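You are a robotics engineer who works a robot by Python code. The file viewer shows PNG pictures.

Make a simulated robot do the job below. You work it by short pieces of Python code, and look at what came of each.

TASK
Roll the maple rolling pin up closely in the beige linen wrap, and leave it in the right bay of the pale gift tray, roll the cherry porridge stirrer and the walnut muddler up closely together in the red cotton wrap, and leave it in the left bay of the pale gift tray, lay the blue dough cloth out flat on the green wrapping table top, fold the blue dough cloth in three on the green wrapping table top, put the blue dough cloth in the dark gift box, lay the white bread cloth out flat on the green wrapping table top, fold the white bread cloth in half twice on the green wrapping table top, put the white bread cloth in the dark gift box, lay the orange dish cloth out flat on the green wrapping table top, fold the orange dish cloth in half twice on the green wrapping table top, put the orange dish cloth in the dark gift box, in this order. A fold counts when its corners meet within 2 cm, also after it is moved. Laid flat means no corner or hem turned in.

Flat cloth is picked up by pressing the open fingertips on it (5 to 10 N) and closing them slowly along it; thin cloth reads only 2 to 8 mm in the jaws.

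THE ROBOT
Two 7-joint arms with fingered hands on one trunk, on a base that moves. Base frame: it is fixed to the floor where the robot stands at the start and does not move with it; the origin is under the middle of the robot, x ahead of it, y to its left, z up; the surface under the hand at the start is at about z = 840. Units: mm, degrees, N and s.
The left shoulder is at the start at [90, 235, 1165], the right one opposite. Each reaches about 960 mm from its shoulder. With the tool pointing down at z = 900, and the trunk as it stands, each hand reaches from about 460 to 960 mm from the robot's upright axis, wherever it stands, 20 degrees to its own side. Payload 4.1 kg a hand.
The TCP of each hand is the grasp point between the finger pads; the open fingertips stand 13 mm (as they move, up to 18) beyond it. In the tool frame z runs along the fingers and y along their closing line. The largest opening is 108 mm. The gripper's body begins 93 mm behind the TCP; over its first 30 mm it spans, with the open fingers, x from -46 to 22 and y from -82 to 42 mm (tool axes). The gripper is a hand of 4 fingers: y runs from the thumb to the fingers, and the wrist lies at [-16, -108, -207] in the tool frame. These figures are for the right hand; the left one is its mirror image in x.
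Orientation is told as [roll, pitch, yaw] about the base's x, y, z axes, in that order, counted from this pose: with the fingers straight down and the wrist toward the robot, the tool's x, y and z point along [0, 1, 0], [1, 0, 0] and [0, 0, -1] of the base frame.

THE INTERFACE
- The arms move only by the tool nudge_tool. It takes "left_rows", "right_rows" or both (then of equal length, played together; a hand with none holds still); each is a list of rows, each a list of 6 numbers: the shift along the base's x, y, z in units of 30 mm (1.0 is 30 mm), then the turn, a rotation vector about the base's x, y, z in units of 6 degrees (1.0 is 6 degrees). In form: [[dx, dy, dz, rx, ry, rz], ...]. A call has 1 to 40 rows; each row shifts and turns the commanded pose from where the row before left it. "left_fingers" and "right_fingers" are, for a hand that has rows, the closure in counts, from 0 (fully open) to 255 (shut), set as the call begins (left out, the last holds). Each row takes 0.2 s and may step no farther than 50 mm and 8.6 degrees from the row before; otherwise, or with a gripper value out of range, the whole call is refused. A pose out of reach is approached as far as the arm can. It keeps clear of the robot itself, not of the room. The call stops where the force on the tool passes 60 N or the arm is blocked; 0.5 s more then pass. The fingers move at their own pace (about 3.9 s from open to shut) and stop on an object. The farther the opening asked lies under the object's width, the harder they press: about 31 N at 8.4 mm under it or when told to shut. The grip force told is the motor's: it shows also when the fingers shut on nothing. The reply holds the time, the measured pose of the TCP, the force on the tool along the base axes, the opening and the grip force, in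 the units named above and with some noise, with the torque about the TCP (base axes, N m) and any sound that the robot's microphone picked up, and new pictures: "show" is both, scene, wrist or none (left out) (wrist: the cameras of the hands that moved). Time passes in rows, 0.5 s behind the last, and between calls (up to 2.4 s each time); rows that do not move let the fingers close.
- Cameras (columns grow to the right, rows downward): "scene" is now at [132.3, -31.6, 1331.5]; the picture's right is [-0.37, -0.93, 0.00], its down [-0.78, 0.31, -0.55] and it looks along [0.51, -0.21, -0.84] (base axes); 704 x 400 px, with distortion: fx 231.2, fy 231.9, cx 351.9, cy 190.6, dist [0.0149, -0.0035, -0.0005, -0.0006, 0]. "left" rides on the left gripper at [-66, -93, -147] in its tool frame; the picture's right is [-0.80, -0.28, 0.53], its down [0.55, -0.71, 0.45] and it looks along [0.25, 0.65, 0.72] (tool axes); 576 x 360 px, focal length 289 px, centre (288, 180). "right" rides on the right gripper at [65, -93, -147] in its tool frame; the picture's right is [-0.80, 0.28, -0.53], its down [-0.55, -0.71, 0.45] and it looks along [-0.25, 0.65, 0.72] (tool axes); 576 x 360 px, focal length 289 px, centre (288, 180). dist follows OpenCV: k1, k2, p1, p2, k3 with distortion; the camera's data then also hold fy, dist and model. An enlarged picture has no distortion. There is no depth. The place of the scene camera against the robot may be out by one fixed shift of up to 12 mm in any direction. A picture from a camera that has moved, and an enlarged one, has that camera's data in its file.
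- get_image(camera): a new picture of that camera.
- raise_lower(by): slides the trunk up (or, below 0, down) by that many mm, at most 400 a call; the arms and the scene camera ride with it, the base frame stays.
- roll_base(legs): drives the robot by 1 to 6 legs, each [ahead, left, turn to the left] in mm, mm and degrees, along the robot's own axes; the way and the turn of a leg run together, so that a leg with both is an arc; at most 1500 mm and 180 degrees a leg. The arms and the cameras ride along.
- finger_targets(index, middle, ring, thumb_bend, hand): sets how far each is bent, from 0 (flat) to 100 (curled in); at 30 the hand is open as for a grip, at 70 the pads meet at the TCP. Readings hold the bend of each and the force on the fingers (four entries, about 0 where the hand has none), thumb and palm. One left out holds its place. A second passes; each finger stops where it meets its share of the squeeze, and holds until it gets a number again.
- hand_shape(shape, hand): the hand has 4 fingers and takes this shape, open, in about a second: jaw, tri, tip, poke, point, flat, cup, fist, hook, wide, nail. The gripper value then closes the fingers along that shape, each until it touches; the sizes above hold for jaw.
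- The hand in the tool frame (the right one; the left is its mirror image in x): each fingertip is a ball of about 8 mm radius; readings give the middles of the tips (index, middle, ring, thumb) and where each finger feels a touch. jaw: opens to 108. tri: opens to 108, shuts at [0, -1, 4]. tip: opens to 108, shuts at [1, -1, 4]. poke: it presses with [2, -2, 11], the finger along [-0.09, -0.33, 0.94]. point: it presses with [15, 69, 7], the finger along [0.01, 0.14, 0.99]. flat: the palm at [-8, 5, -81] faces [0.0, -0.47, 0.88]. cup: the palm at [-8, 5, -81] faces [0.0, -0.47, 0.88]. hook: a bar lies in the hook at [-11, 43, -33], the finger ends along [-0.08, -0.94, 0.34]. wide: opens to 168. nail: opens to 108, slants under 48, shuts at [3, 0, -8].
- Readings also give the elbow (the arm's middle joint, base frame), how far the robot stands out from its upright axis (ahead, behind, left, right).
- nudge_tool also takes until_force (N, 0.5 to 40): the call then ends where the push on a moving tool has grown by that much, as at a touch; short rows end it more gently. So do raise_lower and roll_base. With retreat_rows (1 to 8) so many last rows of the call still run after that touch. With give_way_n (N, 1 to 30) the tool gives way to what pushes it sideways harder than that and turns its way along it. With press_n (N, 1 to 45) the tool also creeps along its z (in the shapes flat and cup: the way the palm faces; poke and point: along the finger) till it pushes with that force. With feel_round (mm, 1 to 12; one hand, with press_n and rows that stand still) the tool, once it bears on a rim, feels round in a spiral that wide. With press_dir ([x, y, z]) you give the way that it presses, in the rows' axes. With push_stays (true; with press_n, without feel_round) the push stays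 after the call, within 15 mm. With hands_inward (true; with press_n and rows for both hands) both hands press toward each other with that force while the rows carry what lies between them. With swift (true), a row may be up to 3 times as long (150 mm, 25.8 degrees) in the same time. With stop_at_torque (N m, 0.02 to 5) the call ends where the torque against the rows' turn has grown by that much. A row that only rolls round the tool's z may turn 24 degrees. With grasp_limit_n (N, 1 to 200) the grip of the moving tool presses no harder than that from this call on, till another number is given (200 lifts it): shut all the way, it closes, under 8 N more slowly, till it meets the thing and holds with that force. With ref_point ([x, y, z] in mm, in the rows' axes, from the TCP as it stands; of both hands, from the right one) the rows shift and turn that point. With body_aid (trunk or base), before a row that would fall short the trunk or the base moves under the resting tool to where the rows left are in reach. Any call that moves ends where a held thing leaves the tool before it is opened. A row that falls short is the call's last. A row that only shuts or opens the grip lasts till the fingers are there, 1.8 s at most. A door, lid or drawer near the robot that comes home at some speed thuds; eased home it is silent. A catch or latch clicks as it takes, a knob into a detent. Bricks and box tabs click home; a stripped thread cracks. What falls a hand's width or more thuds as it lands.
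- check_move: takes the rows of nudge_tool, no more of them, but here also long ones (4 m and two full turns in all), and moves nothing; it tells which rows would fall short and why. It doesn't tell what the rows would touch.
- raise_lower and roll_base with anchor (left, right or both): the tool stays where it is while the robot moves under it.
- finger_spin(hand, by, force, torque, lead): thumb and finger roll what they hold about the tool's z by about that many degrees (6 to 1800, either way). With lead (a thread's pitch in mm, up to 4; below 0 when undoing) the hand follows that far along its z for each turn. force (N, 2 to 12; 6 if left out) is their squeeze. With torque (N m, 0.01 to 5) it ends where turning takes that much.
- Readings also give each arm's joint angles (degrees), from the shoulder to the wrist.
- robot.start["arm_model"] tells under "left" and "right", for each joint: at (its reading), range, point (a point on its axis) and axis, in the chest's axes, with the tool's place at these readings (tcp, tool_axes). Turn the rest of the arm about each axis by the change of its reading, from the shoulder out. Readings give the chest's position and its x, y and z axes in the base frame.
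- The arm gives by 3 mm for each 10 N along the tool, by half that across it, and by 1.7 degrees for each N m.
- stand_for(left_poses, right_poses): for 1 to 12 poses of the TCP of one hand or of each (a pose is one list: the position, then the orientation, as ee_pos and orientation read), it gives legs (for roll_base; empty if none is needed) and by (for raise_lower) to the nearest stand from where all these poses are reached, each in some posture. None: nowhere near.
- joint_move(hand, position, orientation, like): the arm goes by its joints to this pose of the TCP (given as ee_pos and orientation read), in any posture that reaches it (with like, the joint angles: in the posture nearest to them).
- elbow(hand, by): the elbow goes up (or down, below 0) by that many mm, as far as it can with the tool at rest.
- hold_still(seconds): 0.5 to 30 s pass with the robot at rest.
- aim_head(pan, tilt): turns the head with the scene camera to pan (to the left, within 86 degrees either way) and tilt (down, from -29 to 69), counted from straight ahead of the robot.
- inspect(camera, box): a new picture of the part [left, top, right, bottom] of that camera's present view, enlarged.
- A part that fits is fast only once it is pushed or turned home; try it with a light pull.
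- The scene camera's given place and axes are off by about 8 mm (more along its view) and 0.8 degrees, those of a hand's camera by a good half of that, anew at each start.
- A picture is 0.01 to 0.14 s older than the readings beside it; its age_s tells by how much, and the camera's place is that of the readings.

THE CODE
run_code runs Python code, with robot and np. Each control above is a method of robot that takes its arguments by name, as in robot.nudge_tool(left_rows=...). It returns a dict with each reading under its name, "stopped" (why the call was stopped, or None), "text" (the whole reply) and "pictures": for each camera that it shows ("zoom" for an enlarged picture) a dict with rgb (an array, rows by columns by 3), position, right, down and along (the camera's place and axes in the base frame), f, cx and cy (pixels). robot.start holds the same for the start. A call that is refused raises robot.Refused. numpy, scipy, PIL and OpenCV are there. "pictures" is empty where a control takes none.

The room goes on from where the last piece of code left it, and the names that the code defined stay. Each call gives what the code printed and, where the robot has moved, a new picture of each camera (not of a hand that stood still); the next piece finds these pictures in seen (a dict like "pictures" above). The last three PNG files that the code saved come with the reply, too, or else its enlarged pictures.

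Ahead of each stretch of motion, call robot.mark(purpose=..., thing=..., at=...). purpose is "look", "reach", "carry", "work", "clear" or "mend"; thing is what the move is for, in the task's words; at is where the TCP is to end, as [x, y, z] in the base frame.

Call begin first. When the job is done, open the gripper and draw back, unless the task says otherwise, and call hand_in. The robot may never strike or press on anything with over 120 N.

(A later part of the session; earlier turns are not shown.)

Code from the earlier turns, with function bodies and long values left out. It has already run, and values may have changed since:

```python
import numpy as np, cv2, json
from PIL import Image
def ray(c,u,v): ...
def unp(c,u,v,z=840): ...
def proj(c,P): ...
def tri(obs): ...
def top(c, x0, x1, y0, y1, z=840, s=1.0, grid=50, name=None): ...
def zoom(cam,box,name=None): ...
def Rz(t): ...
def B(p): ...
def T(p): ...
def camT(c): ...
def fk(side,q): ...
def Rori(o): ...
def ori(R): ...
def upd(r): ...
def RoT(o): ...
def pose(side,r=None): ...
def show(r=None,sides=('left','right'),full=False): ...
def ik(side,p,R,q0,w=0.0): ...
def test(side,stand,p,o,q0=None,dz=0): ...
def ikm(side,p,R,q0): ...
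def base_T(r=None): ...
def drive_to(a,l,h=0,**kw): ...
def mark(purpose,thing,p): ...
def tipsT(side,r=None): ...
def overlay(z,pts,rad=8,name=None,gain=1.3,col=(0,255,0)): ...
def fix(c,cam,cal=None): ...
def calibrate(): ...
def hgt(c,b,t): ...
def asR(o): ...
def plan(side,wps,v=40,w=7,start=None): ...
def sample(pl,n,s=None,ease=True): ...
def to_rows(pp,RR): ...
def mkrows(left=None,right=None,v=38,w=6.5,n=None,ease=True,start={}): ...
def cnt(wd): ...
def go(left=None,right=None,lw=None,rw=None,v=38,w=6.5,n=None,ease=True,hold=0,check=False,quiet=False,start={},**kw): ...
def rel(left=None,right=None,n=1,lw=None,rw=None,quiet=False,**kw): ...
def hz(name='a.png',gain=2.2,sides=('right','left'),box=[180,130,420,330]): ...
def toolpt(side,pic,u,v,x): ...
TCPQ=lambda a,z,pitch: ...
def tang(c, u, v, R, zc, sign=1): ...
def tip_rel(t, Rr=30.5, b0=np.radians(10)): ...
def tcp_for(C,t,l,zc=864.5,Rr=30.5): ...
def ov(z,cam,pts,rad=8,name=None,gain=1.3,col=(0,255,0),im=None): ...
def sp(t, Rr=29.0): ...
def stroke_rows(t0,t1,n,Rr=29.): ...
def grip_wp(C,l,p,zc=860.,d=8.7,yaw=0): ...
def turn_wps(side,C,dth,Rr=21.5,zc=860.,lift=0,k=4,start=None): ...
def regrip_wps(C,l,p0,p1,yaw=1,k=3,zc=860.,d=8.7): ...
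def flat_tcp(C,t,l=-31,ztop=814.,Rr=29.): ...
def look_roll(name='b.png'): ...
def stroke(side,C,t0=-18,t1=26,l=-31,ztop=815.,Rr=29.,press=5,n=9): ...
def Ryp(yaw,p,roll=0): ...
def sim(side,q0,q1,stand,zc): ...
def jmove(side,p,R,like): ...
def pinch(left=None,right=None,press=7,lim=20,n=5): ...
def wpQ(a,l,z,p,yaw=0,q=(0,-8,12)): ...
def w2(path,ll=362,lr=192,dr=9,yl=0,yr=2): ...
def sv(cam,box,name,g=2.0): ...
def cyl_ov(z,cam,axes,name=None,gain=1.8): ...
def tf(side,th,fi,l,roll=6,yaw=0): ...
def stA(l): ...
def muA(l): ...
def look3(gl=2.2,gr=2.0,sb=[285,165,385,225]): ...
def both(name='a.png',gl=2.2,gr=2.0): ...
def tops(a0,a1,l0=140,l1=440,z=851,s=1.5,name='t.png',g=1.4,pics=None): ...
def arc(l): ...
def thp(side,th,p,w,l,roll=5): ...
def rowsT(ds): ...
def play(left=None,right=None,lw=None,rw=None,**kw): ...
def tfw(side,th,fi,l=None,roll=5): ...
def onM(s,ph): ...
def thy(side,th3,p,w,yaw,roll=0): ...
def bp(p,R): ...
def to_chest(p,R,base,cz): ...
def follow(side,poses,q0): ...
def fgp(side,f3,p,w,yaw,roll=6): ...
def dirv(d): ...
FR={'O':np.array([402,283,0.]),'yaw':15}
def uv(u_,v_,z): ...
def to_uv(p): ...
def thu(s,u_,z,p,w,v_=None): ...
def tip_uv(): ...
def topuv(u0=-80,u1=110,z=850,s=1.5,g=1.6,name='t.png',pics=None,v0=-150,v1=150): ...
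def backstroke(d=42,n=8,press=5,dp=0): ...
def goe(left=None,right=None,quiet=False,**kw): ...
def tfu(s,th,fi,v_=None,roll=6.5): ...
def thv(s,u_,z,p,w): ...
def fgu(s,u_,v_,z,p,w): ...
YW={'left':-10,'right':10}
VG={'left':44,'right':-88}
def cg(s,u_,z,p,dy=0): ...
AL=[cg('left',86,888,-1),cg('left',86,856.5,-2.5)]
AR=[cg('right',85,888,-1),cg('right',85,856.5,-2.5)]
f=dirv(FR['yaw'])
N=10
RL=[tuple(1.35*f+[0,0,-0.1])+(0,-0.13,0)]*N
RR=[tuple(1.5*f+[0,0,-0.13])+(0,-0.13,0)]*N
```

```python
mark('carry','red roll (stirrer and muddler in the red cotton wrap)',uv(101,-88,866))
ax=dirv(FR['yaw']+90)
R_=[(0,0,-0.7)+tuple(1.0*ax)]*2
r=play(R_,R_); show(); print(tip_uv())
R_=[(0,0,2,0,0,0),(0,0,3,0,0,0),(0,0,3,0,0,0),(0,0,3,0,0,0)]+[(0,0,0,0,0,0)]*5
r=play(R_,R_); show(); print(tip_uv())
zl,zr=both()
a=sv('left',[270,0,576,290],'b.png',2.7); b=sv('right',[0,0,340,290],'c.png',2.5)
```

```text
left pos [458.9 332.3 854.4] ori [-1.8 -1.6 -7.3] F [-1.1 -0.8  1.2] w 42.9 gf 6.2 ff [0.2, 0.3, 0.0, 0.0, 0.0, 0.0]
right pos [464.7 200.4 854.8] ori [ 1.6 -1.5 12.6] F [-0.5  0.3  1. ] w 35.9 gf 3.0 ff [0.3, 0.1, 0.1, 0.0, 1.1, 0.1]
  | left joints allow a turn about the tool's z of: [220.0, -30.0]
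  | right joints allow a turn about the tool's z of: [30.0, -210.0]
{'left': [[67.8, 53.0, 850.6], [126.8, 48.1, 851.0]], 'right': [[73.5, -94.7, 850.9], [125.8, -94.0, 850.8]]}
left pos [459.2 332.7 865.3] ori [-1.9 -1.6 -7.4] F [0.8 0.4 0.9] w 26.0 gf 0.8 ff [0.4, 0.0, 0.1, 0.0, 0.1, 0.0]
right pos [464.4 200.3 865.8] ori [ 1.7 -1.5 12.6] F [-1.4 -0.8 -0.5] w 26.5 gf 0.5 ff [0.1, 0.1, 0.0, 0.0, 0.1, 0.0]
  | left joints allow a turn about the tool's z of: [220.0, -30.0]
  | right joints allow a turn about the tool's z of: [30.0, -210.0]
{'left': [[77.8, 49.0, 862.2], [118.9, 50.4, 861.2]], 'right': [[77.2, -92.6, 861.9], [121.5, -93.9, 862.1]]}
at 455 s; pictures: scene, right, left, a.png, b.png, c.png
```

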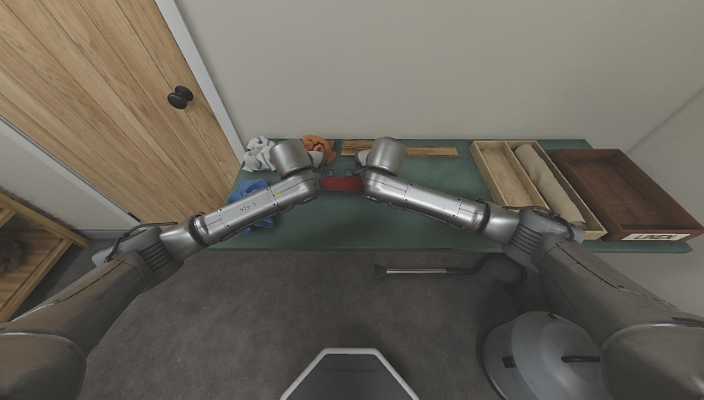

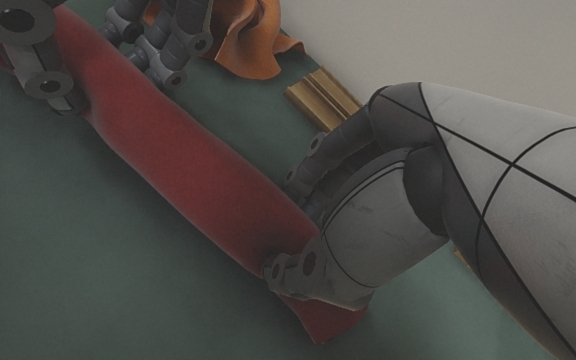

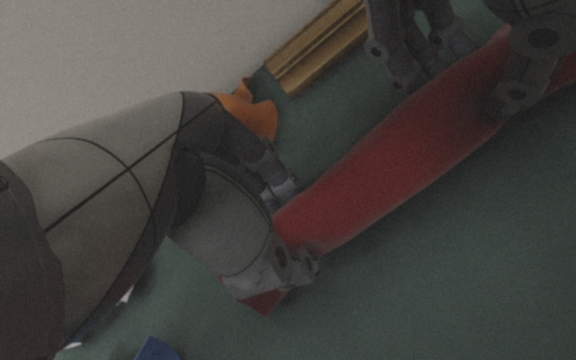

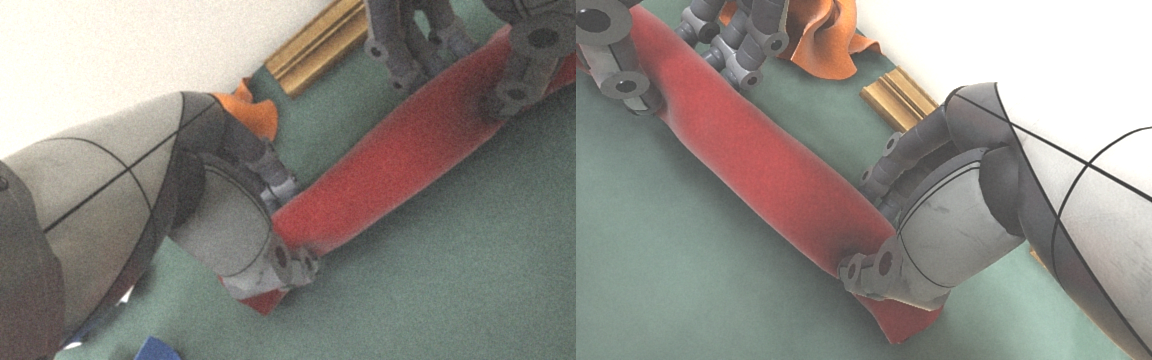

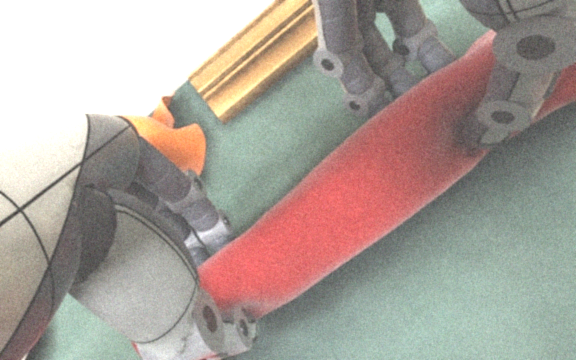

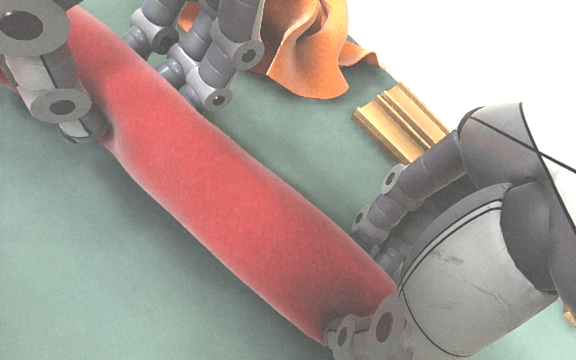

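```python
mark('mend','red roll (stirrer and muddler in the red cotton wrap)',uv(94,-88,854))
R_=[tuple(-2.5*f)+(0,0,0)]*2+[(0,0,-3.5)+tuple(0.3*ax)]*3
r=play(R_,R_,lw=40,rw=40); show(); print(tip_uv())
r=rel(left=(0,0,0),right=(0,0,0),n=4,press_n=8,quiet=True); show(); print(tip_uv())
r=rel(left=(0,0,0),right=(0,0,0),n=8,lw=19,rw=17,press_n=8,grasp_limit_n=12,quiet=True); show(full=True); print(tip_uv())
zl,zr=both()
a=sv('left',[270,0,576,290],'b.png',2.7); b=sv('right',[0,0,340,290],'c.png',2.5)
```

```text
left pos [453.2 332.4 854.4] ori [-2.  -1.  -7.4] F [-0.4 -1.5  1.6] w 39.8 gf 0.0 ff [0.0, 0.0, 0.1, 0.0, 0.0, 0.0]
right pos [459.8 199.7 856.6] ori [ 1.8 -0.9 12.6] F [-0.4 -0.8  4.3] w 39.8 gf 0.1 ff [0.1, 0.1, 0.0, 0.1, 0.1, 0.0]
  | left joints allow a turn about the tool's z of: [220.0, -30.0]
  | right joints allow a turn about the tool's z of: [30.0, -210.0]
{'left': [[67.3, 51.2, 850.5], [123.1, 50.0, 850.4]], 'right': [[68.4, -95.3, 853.5], [124.3, -93.8, 852.7]]}
left pos [453.8 332.5 853.3] ori [-2.  -0.9 -7.4] F [ 0.  -0.6  7.8] w 40.0 gf 0.0 ff [0.0, 0.0, 0.0, 0.0, 6.1, 0.1]
right pos [459.  199.6 853.3] ori [ 1.8 -0.7 12.7] F [-0.6 -2.5  6.5] w 39.8 gf 0.1 ff [0.1, 0.0, 0.0, 0.1, 4.8, 0.0]
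  | left joints allow a turn about the tool's z of: [220.0, -30.0]
  | right joints allow a turn about the tool's z of: [30.0, -210.0]
{'left': [[67.9, 51.3, 849.5], [123.7, 50.1, 849.3]], 'right': [[66.0, -96.0, 850.4], [123.1, -94.3, 848.8]]}
left pos [453.7 332.1 853.2] ori [-1.9 -1.2 -7.3] F [-0.5  0.   6.7] w 21.8 gf 10.1 ff [1.8, 0.4, 0.0, 0.0, 2.9, 0.0]
   q [37.5, 32.5, -52.9, 106.4, 18.3, -76.4, 59.6] elbow [132. 629. 996.] tips [[471.0, 322.0, 849.6], [471.9, 339.1, 849.2], [468.5, 357.5, 851.0], [435.9, 335.7, 849.6]]
right pos [459.5 200.2 852.1] ori [ 1.8 -1.  12.6] F [-0.7 -1.8  8.1] w 23.9 gf 12.2 ff [2.1, 0.5, 0.0, 0.1, 3.1, 0.0]
   q [44.5, 29.1, -60.5, 101.9, 20.4, -73.9, 62.6] elbow [ 172. -131. 1015.] tips [[475.7, 212.6, 849.5], [478.7, 195.1, 849.5], [481.0, 177.8, 850.9], [443.9, 197.2, 849.5]]
  | left joints allow a turn about the tool's z of: [220.0, -30.0]
  | right joints allow a turn about the tool's z of: [30.0, -210.0]
{'left': [[77.1, 48.4, 849.6], [113.2, 50.2, 849.2]], 'right': [[79.0, -90.4, 849.5], [113.7, -93.9, 849.5]]}
at 461 s; pictures: scene, right, left, a.png, b.png, c.png
```

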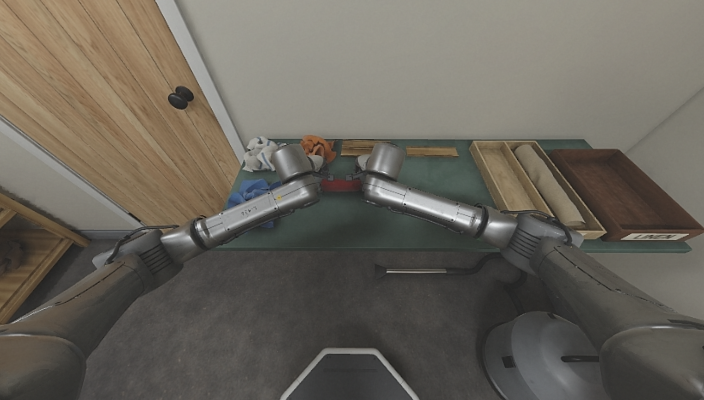

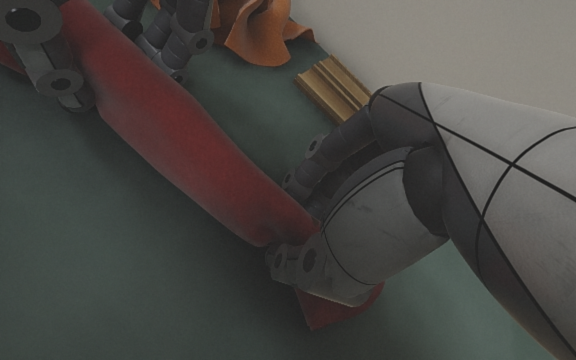

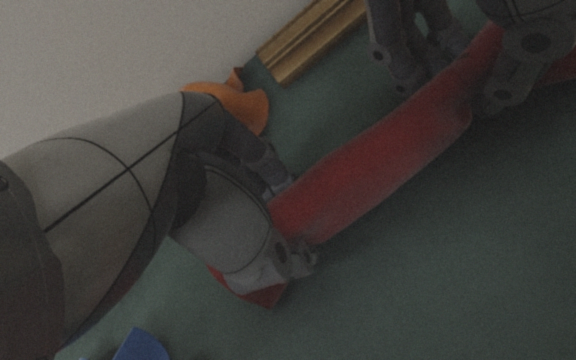

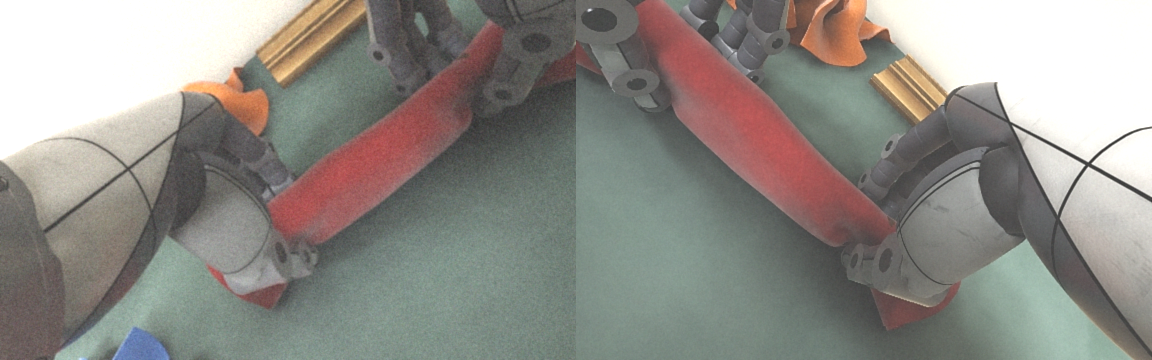

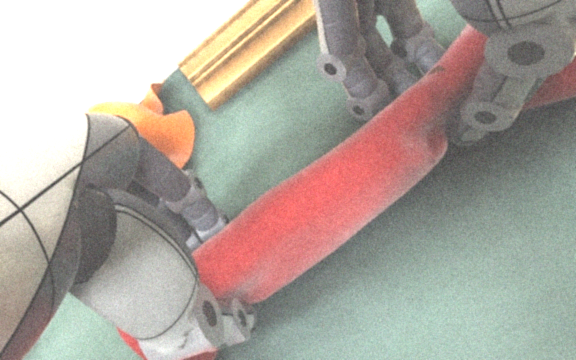

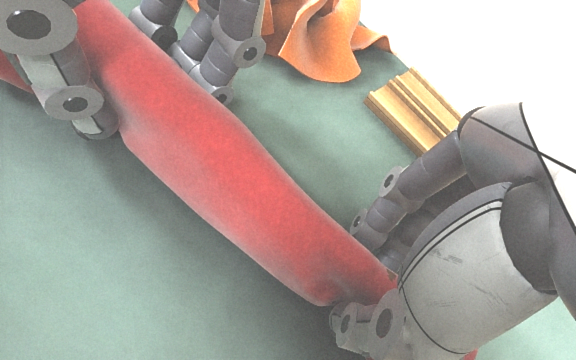

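```python
mark('carry','red roll (stirrer and muddler in the red cotton wrap)',uv(94,-88,866))
R_=[(0,0,0,0,0,0)]*3+[(0,0,2,0,0,0),(0,0,3,0,0,0),(0,0,4,0,0,0),(0,0,4,0,0,0)]+[(0,0,0,0,0,0)]*4
r=play(R_,R_); show(); print(tip_uv())
zl,zr=both()
a=sv('left',[270,0,576,290],'b.png',2.7); b=sv('right',[0,0,340,290],'c.png',2.5)
```

```text
left pos [454.2 331.9 862.9] ori [-2.  -1.1 -7.3] F [-1.5  0.7  1.2] w 19.0 gf 0.7 ff [0.5, 0.1, 0.0, 0.1, 0.2, 0.0]
right pos [459.7 200.6 861.6] ori [ 1.8 -0.8 12.6] F [ 0.3 -1.6 -1.4] w 21.1 gf 11.8 ff [2.3, 0.5, 0.0, 0.1, 0.4, 0.1]
  | left joints allow a turn about the tool's z of: [220.0, -30.0]
  | right joints allow a turn about the tool's z of: [30.0, -210.0]
{'left': [[73.7, 48.4, 859.6], [112.6, 50.6, 859.1]], 'right': [[79.2, -90.0, 859.1], [113.0, -95.3, 858.1]]}
at 463 s; pictures: scene, right, left, a.png, b.png, c.png
```

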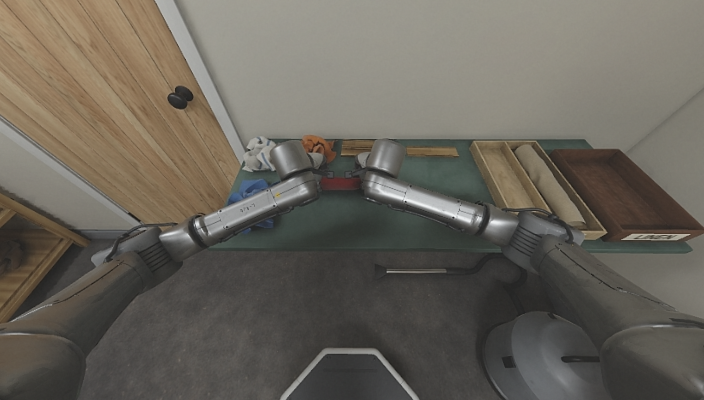

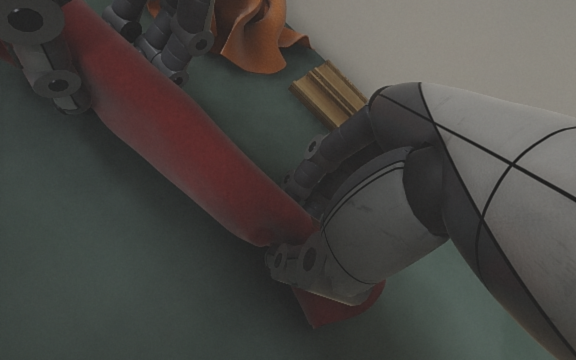

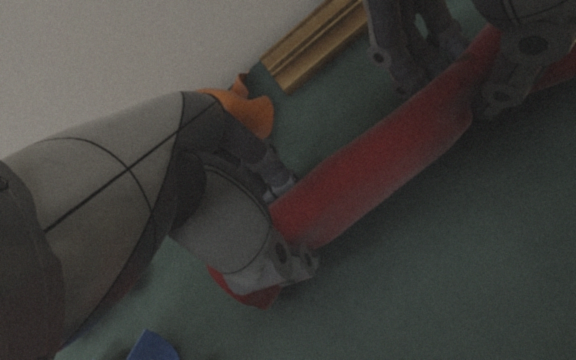

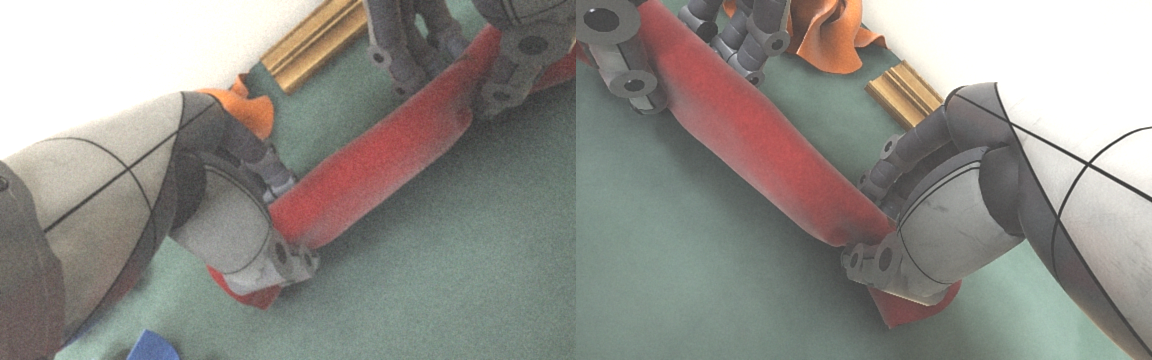

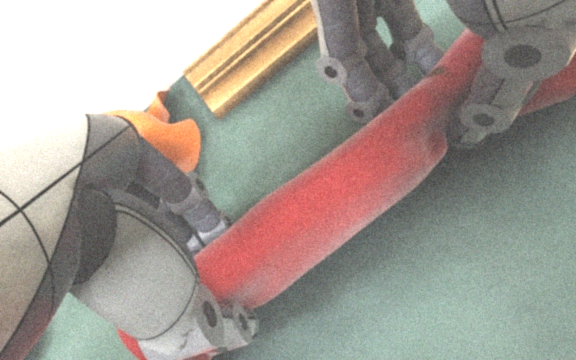

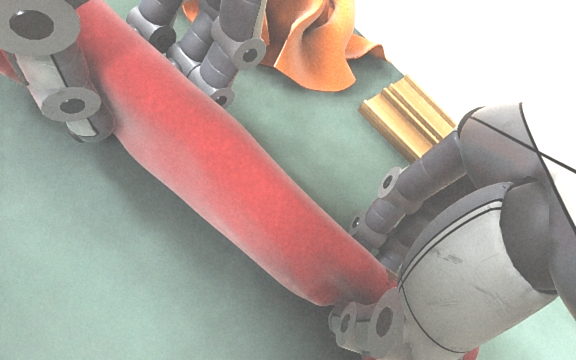

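```python
mark('mend','red roll (stirrer and muddler in the red cotton wrap)',uv(94,-88,853))
R_=[(0,0,-4,0,0,0),(0,0,-3.5,0,0,0),(0,0,-2,0,0,0)]
r=play(R_,R_); show()
r=rel(left=(0,0,0),right=(0,0,0),n=3,press_n=8,quiet=True); show(); print(tip_uv())
r=rel(left=(0,0,0),right=(0,0,0),n=8,lw=13,rw=12,press_n=8,grasp_limit_n=24,quiet=True); show(full=True); print(tip_uv())
zl,zr=both()
a=sv('left',[270,0,576,290],'b.png',2.7); b=sv('right',[0,0,340,290],'c.png',2.5)
```

```text
left pos [453.6 332.1 854. ] ori [-2.  -1.1 -7.3] F [-0.5 -1.2  3.6] w 19.0 gf 0.6 ff [0.4, 0.1, 0.1, 0.1, 0.6, 0.1]
right pos [459.1 200.5 852.9] ori [ 1.7 -0.9 12.6] F [ 0.6 -1.5  3.4] w 20.8 gf 12.1 ff [2.3, 0.7, 0.1, 0.0, 0.5, 0.0]
  | left joints allow a turn about the tool's z of: [220.0, -30.0]
  | right joints allow a turn about the tool's z of: [30.0, -210.0]
left pos [453.8 332.1 853.8] ori [-1.9 -1.2 -7.3] F [-0.5 -1.   8.3] w 19.5 gf 1.7 ff [0.4, 0.0, 0.0, 0.1, 2.6, 0.0]
right pos [459.3 200.5 852.7] ori [ 1.7 -1.  12.6] F [ 0.4 -1.9  6.7] w 20.8 gf 11.6 ff [2.5, 0.8, 0.0, 0.1, 0.8, 0.0]
  | left joints allow a turn about the tool's z of: [220.0, -30.0]
  | right joints allow a turn about the tool's z of: [30.0, -210.0]
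{'left': [[73.2, 48.7, 850.4], [113.1, 50.8, 848.2]], 'right': [[78.8, -90.0, 850.1], [112.6, -95.3, 849.3]]}
left pos [453.7 332.7 853.7] ori [-1.9 -1.1 -7. ] F [-0.8  0.4  7.9] w 16.9 gf 14.7 ff [2.3, 0.3, 0.1, 0.0, 3.7, 0.0]
   q [37.4, 32.3, -52.6, 106.4, 18.2, -76.8, 59.5] elbow [131. 628. 995.] tips [[470.7, 320.9, 849.4], [470.7, 339.6, 849.0], [465.3, 358.0, 852.4], [433.9, 336.2, 850.8]]
right pos [459.3 200.3 852.4] ori [ 1.7 -1.1 12.6] F [ 0.2 -2.4  7.8] w 19.2 gf 24.8 ff [5.2, 1.6, 0.2, 0.0, 1.3, 0.0]
   q [44.2, 28.9, -60.3, 102.0, 20.1, -74.2, 62.4] elbow [ 170. -130. 1014.] tips [[472.8, 213.1, 849.3], [478.1, 194.9, 849.2], [480.2, 177.1, 852.2], [443.5, 197.3, 849.6]]
  | left joints allow a turn about the tool's z of: [220.0, -30.0]
  | right joints allow a turn about the tool's z of: [30.0, -210.0]
{'left': [[75.1, 49.0, 850.8], [112.0, 50.7, 849.0]], 'right': [[78.7, -90.2, 849.6], [113.1, -94.1, 849.2]]}
at 468 s; pictures: scene, right, left, a.png, b.png, c.png
```

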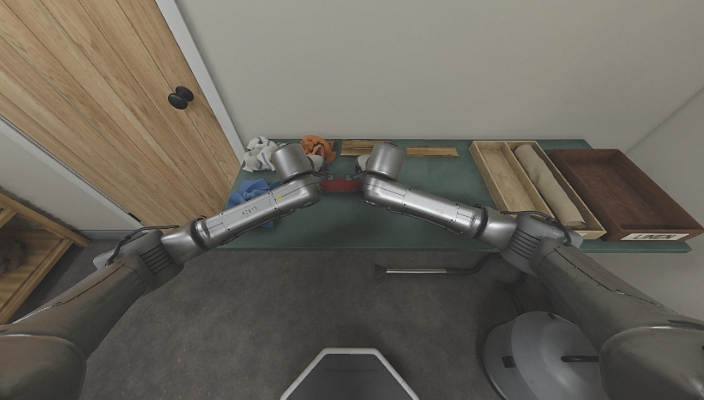

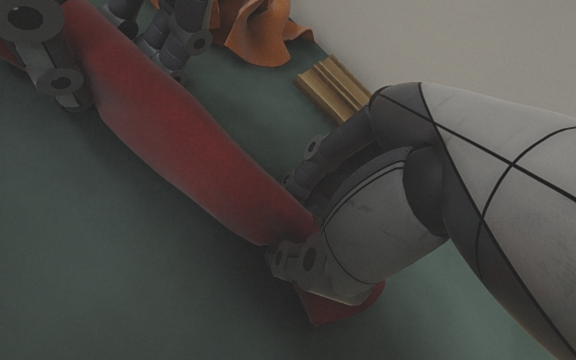

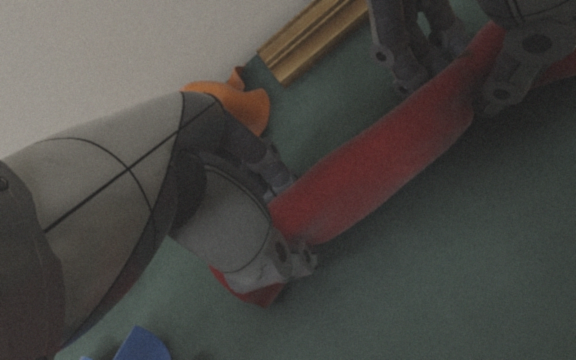

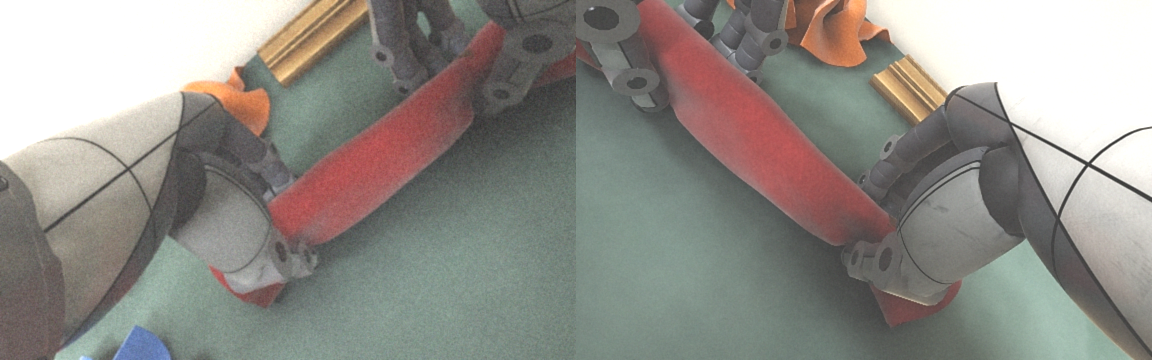

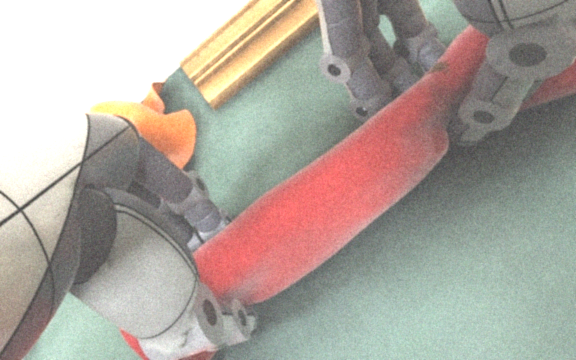

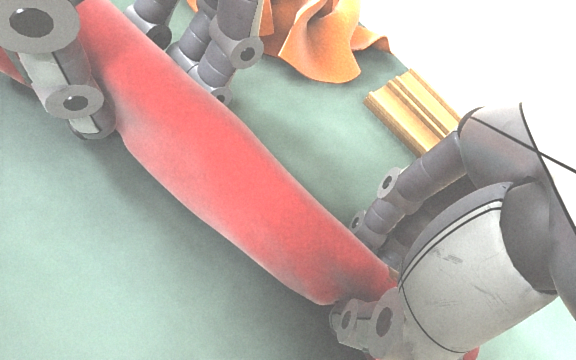

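```python
r=rel(left=(0,0,0),right=(0,0,0),n=3,lw=5,press_n=8,quiet=True); show(); print(tip_uv())
mark('carry','red roll (stirrer and muddler in the red cotton wrap)',uv(94,-88,875))
R_=[(0,0,3,0,0,0),(0,0,5,0,0,0),(0,0,6,0,0,0),(0,0,6,0,0,0),(0,0,4,0,0,0)]+[(0,0,0,0,0,0)]*5
r=play(R_,R_); show(); print(tip_uv())
zl,zr=both()
a=sv('left',[270,0,576,290],'b.png',2.7); b=sv('right',[0,0,340,290],'c.png',2.5)
```

```text
left pos [453.7 332.6 853.6] ori [-1.9 -1.2 -7.1] F [-0.9  0.5  7.3] w 15.9 gf 24.2 ff [3.3, 0.4, 0.0, 0.0, 3.0, 0.1]
right pos [459.3 200.2 852.4] ori [ 1.7 -1.1 12.6] F [ 0.2 -2.4  7.8] w 19.2 gf 24.0 ff [5.0, 1.6, 0.1, 0.1, 1.2, 0.1]
  | left joints allow a turn about the tool's z of: [220.0, -30.0]
  | right joints allow a turn about the tool's z of: [30.0, -210.0]
{'left': [[76.4, 49.5, 849.8], [112.0, 52.0, 850.2]], 'right': [[78.7, -90.3, 849.6], [113.1, -94.2, 849.2]]}
left pos [454.  332.2 875.1] ori [-1.9 -0.9 -7.3] F [1.4 0.1 1.2] w 12.2 gf 24.0 ff [1.9, 0.5, 0.2, 0.1, 2.0, 0.0]
right pos [459.1 200.8 872.6] ori [ 1.7 -0.9 12.6] F [-0.7  0.4 -1. ] w 14.8 gf 11.3 ff [3.1, 1.2, 0.0, 0.0, 1.0, 0.0]
  | left joints allow a turn about the tool's z of: [220.0, -30.0]
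  | right joints allow a turn about the tool's z of: [30.0, -220.0]
{'left': [[76.5, 47.0, 872.4], [112.8, 50.4, 869.1]], 'right': [[78.9, -90.0, 869.1], [110.7, -94.7, 868.4]]}
at 473 s; pictures: scene, right, left, a.png, b.png, c.png
```

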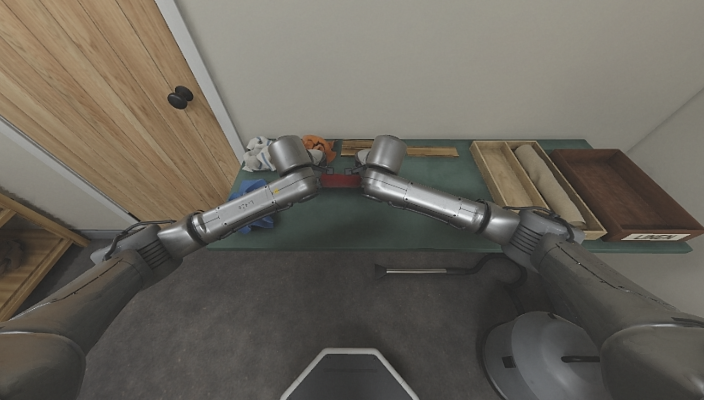

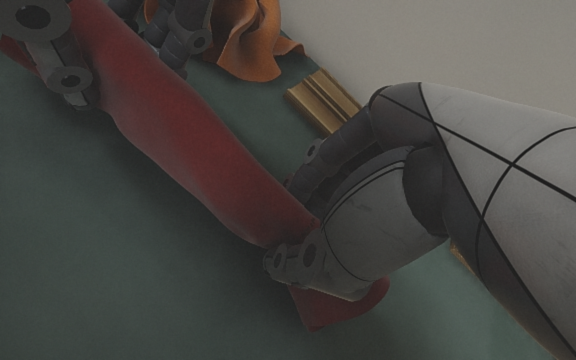

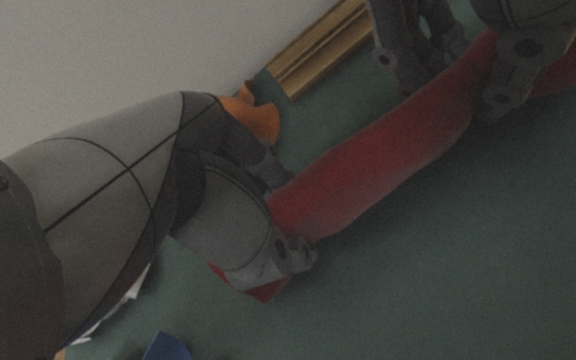

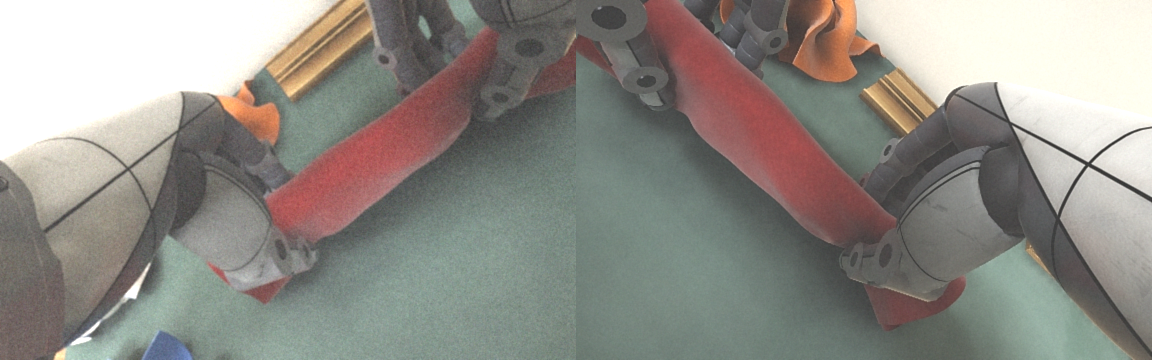

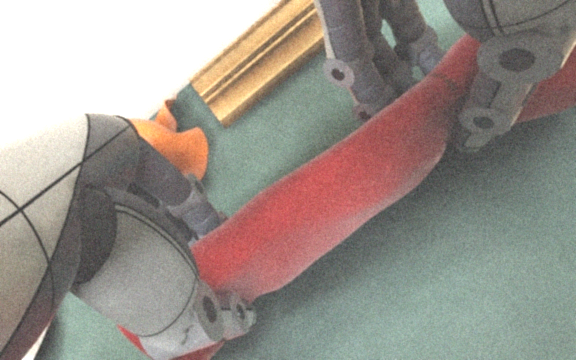

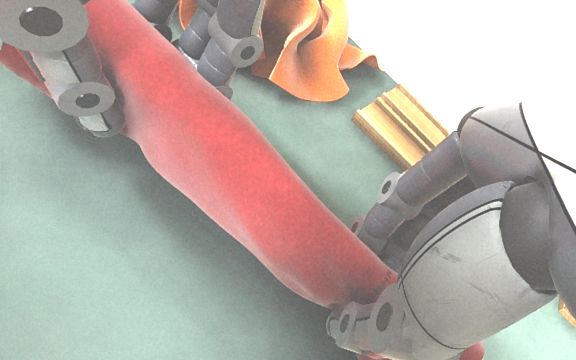

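```python
mark('carry','red roll (stirrer and muddler in the red cotton wrap)',(404,-276,868))
r=rel(left=(0,0,70),right=(0,0,70),n=6); 
if not r['stopped']:
    r=drive_to(-180,50,-45); show(full=True)
zl,zr=both()
zs=sv('scene',[250,90,480,260],'c.png',1.6)
```

```text
left pos [454.2 332.  945. ] ori [-1.9 -0.9 -7.4] F [-0.1 -2.8  1.6] w 12.2 gf 24.1 ff [4.5, 1.2, 0.3, 0.0, 1.5, 0.0]
right pos [459.6 200.3 942.5] ori [ 1.8 -0.9 12.6] F [-0.8  1.3 -2.1] w 13.3 gf 4.5 ff [1.7, 0.5, 0.0, 0.0, 0.5, 0.0]
  | left joints allow a turn about the tool's z of: [230.0, -30.0]
  | right joints allow a turn about the tool's z of: [30.0, -220.0]
base [-180.5   54.7  -45.1]
left pos [ 348.6 -336.6  945.3] ori [ -1.9  -0.9 -52.6] F [-0.7 -0.5 -0.3] w 12.2 gf 23.6 ff [4.2, 1.4, 0.2, 0.0, 1.7, 0.1]
   q [43.3, 34.0, -47.4, 114.2, 26.1, -87.8, 58.8] elbow [ 355.   81. 1030.] tips [[352.5, -356.3, 939.5], [367.0, -343.5, 938.7], [374.6, -325.9, 944.5], [338.2, -323.2, 942.5]]
right pos [ 259.  -433.2  942.5] ori [  1.8  -0.8 -32.6] F [-0.9  0.2 -0.3] w 11.7 gf 2.3 ff [1.2, 0.1, 0.0, 0.0, 0.6, 0.0]
   q [50.3, 31.1, -55.5, 109.8, 27.9, -84.2, 62.3] elbow [-163. -483. 1053.] tips [[277.0, -433.5, 938.5], [266.0, -449.6, 938.3], [254.0, -463.1, 941.6], [242.1, -424.0, 938.5]]
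at 481 s; pictures: scene, right, left, a.png, c.png
```

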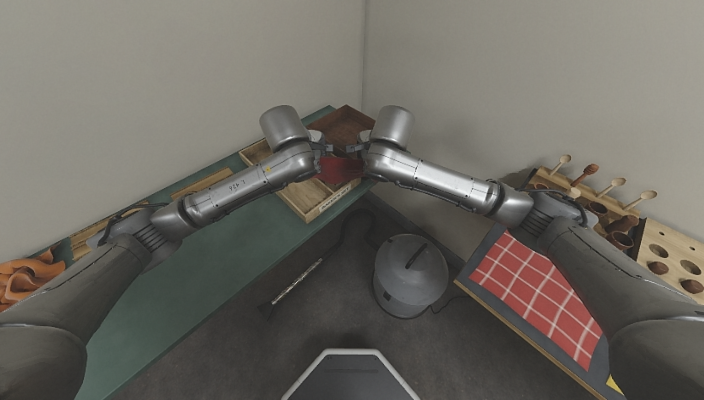

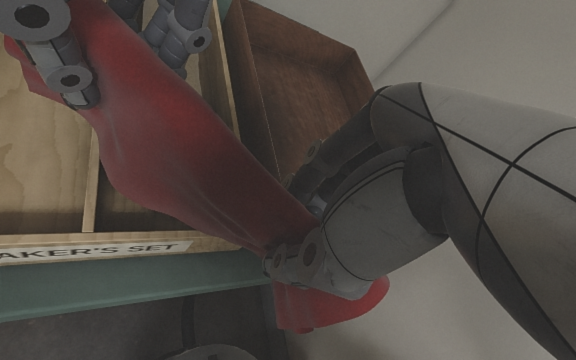

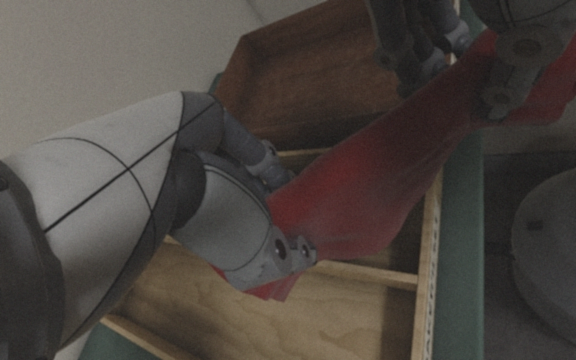

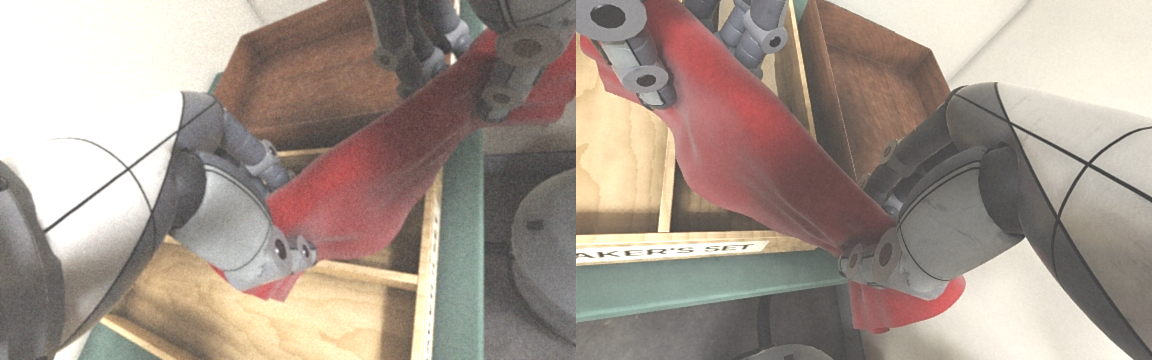

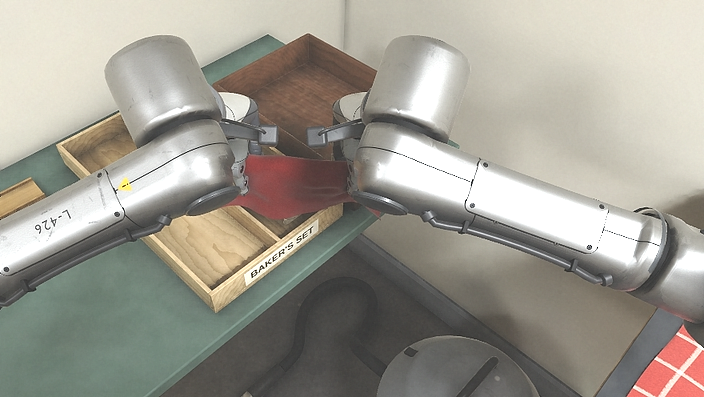

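```python
cs=fix(zs,'scene'); cl=fix(zl,'left'); cr=fix(zr,'right')
print('near-left top',unp(cs,211,292,874),'far-left top',unp(cs,56,145,874))
print('tail tip',tri([(cl,378,253),(cr,128,200),(cs,270,219)]))
ims=[top(c,230,700,-500,-170,z=874,s=1.2,grid=20) for c in (cl,cs,cr)]
Image.fromarray(np.clip(np.hstack(ims)*1.2,0,255).astype(np.uint8)).save('t.png')
pL,RL_=pose('left');pR,RR_=pose('right')
mid=(pL+pR)/2; d=pL-pR; cur=np.degrees(np.arctan2(d[1],d[0]))-90; print(mid,cur,np.linalg.norm(d))
```

```text
near-left top [ 281.98830172 -221.65592229  874.        ] far-left top [ 658.45508696 -216.23217379  874.        ]
tail tip (array([ 313.42225483, -348.51823063,  877.04437818]), [array([ 0.9, -1.7]), array([-3.4, -5.5]), array([2.1, 1.6])])
[ 303.79939353 -384.92413667  943.9       ] -42.845849341019466 131.73720051678646
at 481 s; pictures: t.png
```

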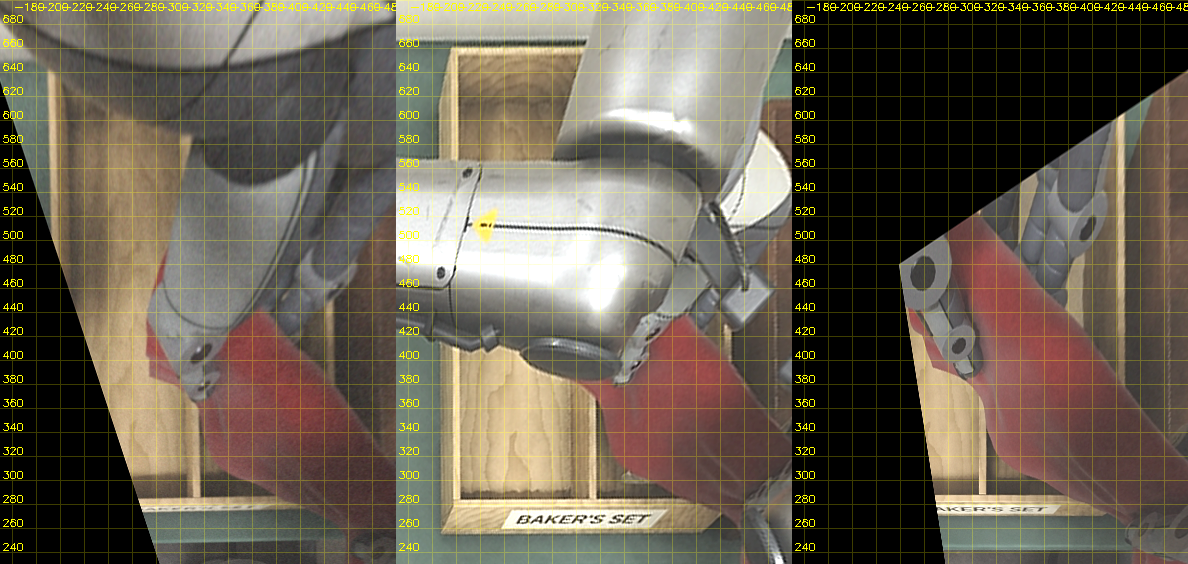

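```python
print(pose('left'), pose('right'))
zl, zr = both()
zs = robot.get_image(camera='scene')['pictures']['scene']
from PIL import Image
Image.fromarray(zs['rgb']).save('s.png')
```

```text
(array([ 348.58178272, -336.64111566,  945.3       ]), array([[ 0.79429417,  0.60730091, -0.01680396],
       [ 0.6066282 , -0.79431662, -0.03260892],
       [-0.03315109,  0.01570732, -0.99932692]])) (array([ 259.01700433, -433.20715768,  942.5       ]), array([[ 0.53813547,  0.84237028,  0.02867987],
       [ 0.84227298, -0.53871827,  0.01894337],
       [ 0.0314077 ,  0.01396218, -0.99940913]]))
at 481 s; pictures: a.png, s.png
```

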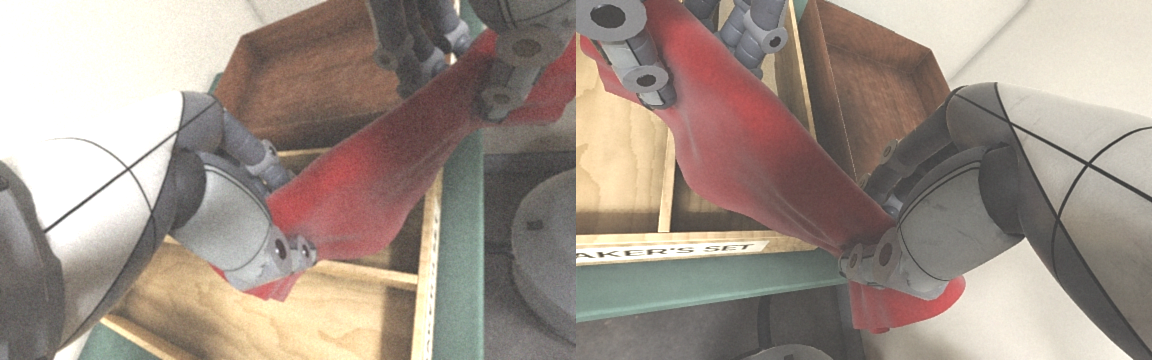

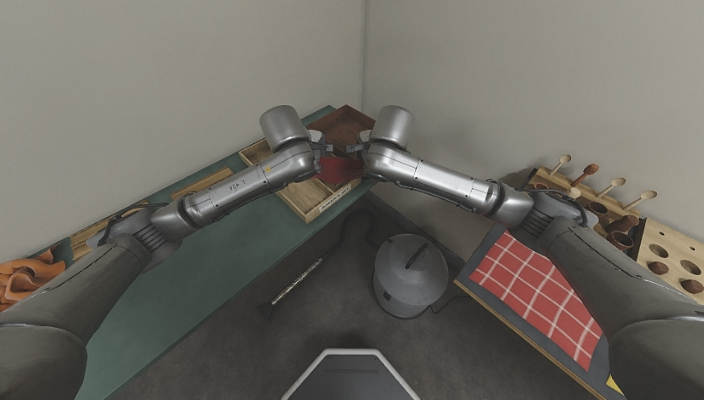

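```python
show(full=True)
pl0,Rl0=pose('left'); pr0,Rr0=pose('right'); c0=(pl0+pr0)/2
d=pl0-pr0; yaw0=np.degrees(np.arctan2(d[1],d[0]))-90; print(c0,yaw0)
def rigid(c,yaw):
    Rm=Rz(np.radians(yaw-yaw0)); c=np.array(c,float)
    return (c+Rm@(pl0-c0),Rm@Rl0),(c+Rm@(pr0-c0),Rm@Rr0)
path=[]
for t in np.linspace(0,1,7)[1:]:
    path.append(rigid(c0+(np.array([470,-312,965])-c0)*np.array([t,t,min(1,2*t)]),yaw0+(-90-yaw0)*t))
path2=[rigid((470,-300,935),-90),rigid((470,-280,900),-90),rigid((470,-266,865),-90)]
go(left=[p[0] for p in path+path2],right=[p[1] for p in path+path2],v=25,w=5,check=True)
```

```text
left pos [ 348.6 -336.6  945.3] ori [ -1.9  -0.9 -52.6] F [-0.7 -0.5 -0.3] w 12.2 gf 23.6 ff [4.2, 1.4, 0.2, 0.0, 1.7, 0.1]
   q [43.3, 34.0, -47.4, 114.2, 26.1, -87.8, 58.8] elbow [ 355.   81. 1030.] tips [[352.5, -356.3, 939.5], [367.0, -343.5, 938.7], [374.6, -325.9, 944.5], [338.2, -323.2, 942.5]]
right pos [ 259.  -433.2  942.5] ori [  1.8  -0.8 -32.6] F [-0.9  0.2 -0.3] w 11.7 gf 2.3 ff [1.2, 0.1, 0.0, 0.0, 0.6, 0.0]
   q [50.3, 31.1, -55.5, 109.8, 27.9, -84.2, 62.3] elbow [-163. -483. 1053.] tips [[277.0, -433.5, 938.5], [266.0, -449.6, 938.3], [254.0, -463.1, 941.6], [242.1, -424.0, 938.5]]
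[ 303.79939353 -384.92413667  943.9       ] -42.845849341019466
check 16 every row is in reach
left fingertips at the last pose, as now bent (base frame): [[395.0, -446.0, 861.0], [412.0, -454.0, 860.0], [431.0, -454.0, 865.0], [419.0, -420.0, 863.0]]
right fingertips at the last pose, as now bent (base frame): [[294.0, -405.0, 859.0], [275.0, -402.0, 860.0], [258.0, -396.0, 863.0], [290.0, -370.0, 859.0]]
at 481 s; pictures: scene
```

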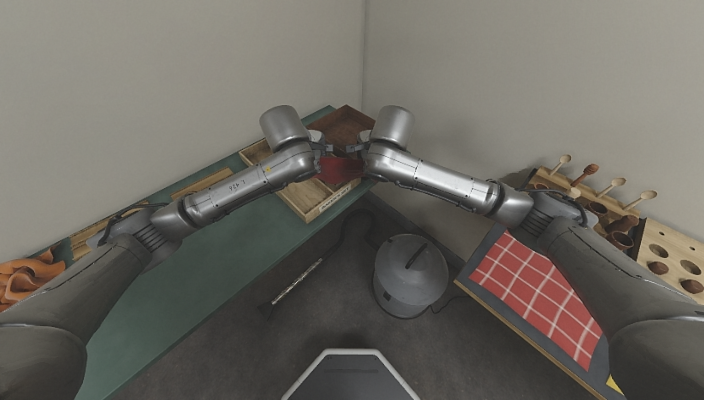

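```python
mark('carry','red cotton wrap with stirrer and muddler',(470,-266,863))
path=[]
for t in np.linspace(0,1,7)[1:]:
    path.append(rigid(c0+(np.array([470,-315,955])-c0)*np.array([t,t,min(1,2*t)]),yaw0+(-90-yaw0)*t))
r=go(left=[p[0] for p in path],right=[p[1] for p in path],v=20,w=4.5)
show(full=True)
zl,zr=both()
zs=sv('scene',(220,80,400,200),'s.png',1.5)
```

```text
left pos [ 535.9 -315.   956.2] ori [  -2.1   -1.  -100. ] F [-0.6  0.4  1. ] w 12.2 gf 23.7 ff [4.3, 1.7, 0.1, 0.0, 1.9, 0.1]
right pos [ 404.3 -314.3  953.8] ori [  1.8  -0.9 -79.7] F [-1.3  0.5  0.8] w 11.4 gf 0.6 ff [0.8, 0.1, 0.0, 0.0, 0.5, 0.0]
  | left joints allow a turn about the tool's z of: [40.0, -10.0]
  | right joints allow a turn about the tool's z of: [30.0, -160.0]
left pos [ 535.9 -315.   956.2] ori [  -2.1   -1.  -100. ] F [-0.6  0.4  1. ] w 12.2 gf 23.7 ff [4.3, 1.7, 0.1, 0.0, 1.9, 0.1]
   q [55.3, 45.6, -39.5, 77.2, 83.2, -66.7, -24.3] elbow [ 410.   94. 1132.] tips [[524.1, -331.2, 950.4], [543.3, -333.2, 949.6], [561.5, -326.8, 955.3], [538.8, -298.3, 953.4]]
right pos [ 404.3 -314.3  953.8] ori [  1.8  -0.9 -79.7] F [-1.3  0.5  0.8] w 11.4 gf 0.6 ff [0.8, 0.1, 0.0, 0.0, 0.5, 0.0]
   q [77.0, 0.8, -73.9, 71.5, 38.4, -103.4, 116.1] elbow [  47. -349. 1150.] tips [[416.3, -327.7, 949.8], [397.2, -329.4, 950.4], [379.6, -331.1, 953.5], [399.5, -295.6, 949.8]]
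  | left joints allow a turn about the tool's z of: [40.0, -10.0]
  | right joints allow a turn about the tool's z of: [30.0, -160.0]
at 484 s; pictures: scene, right, left, a.png, s.png
```

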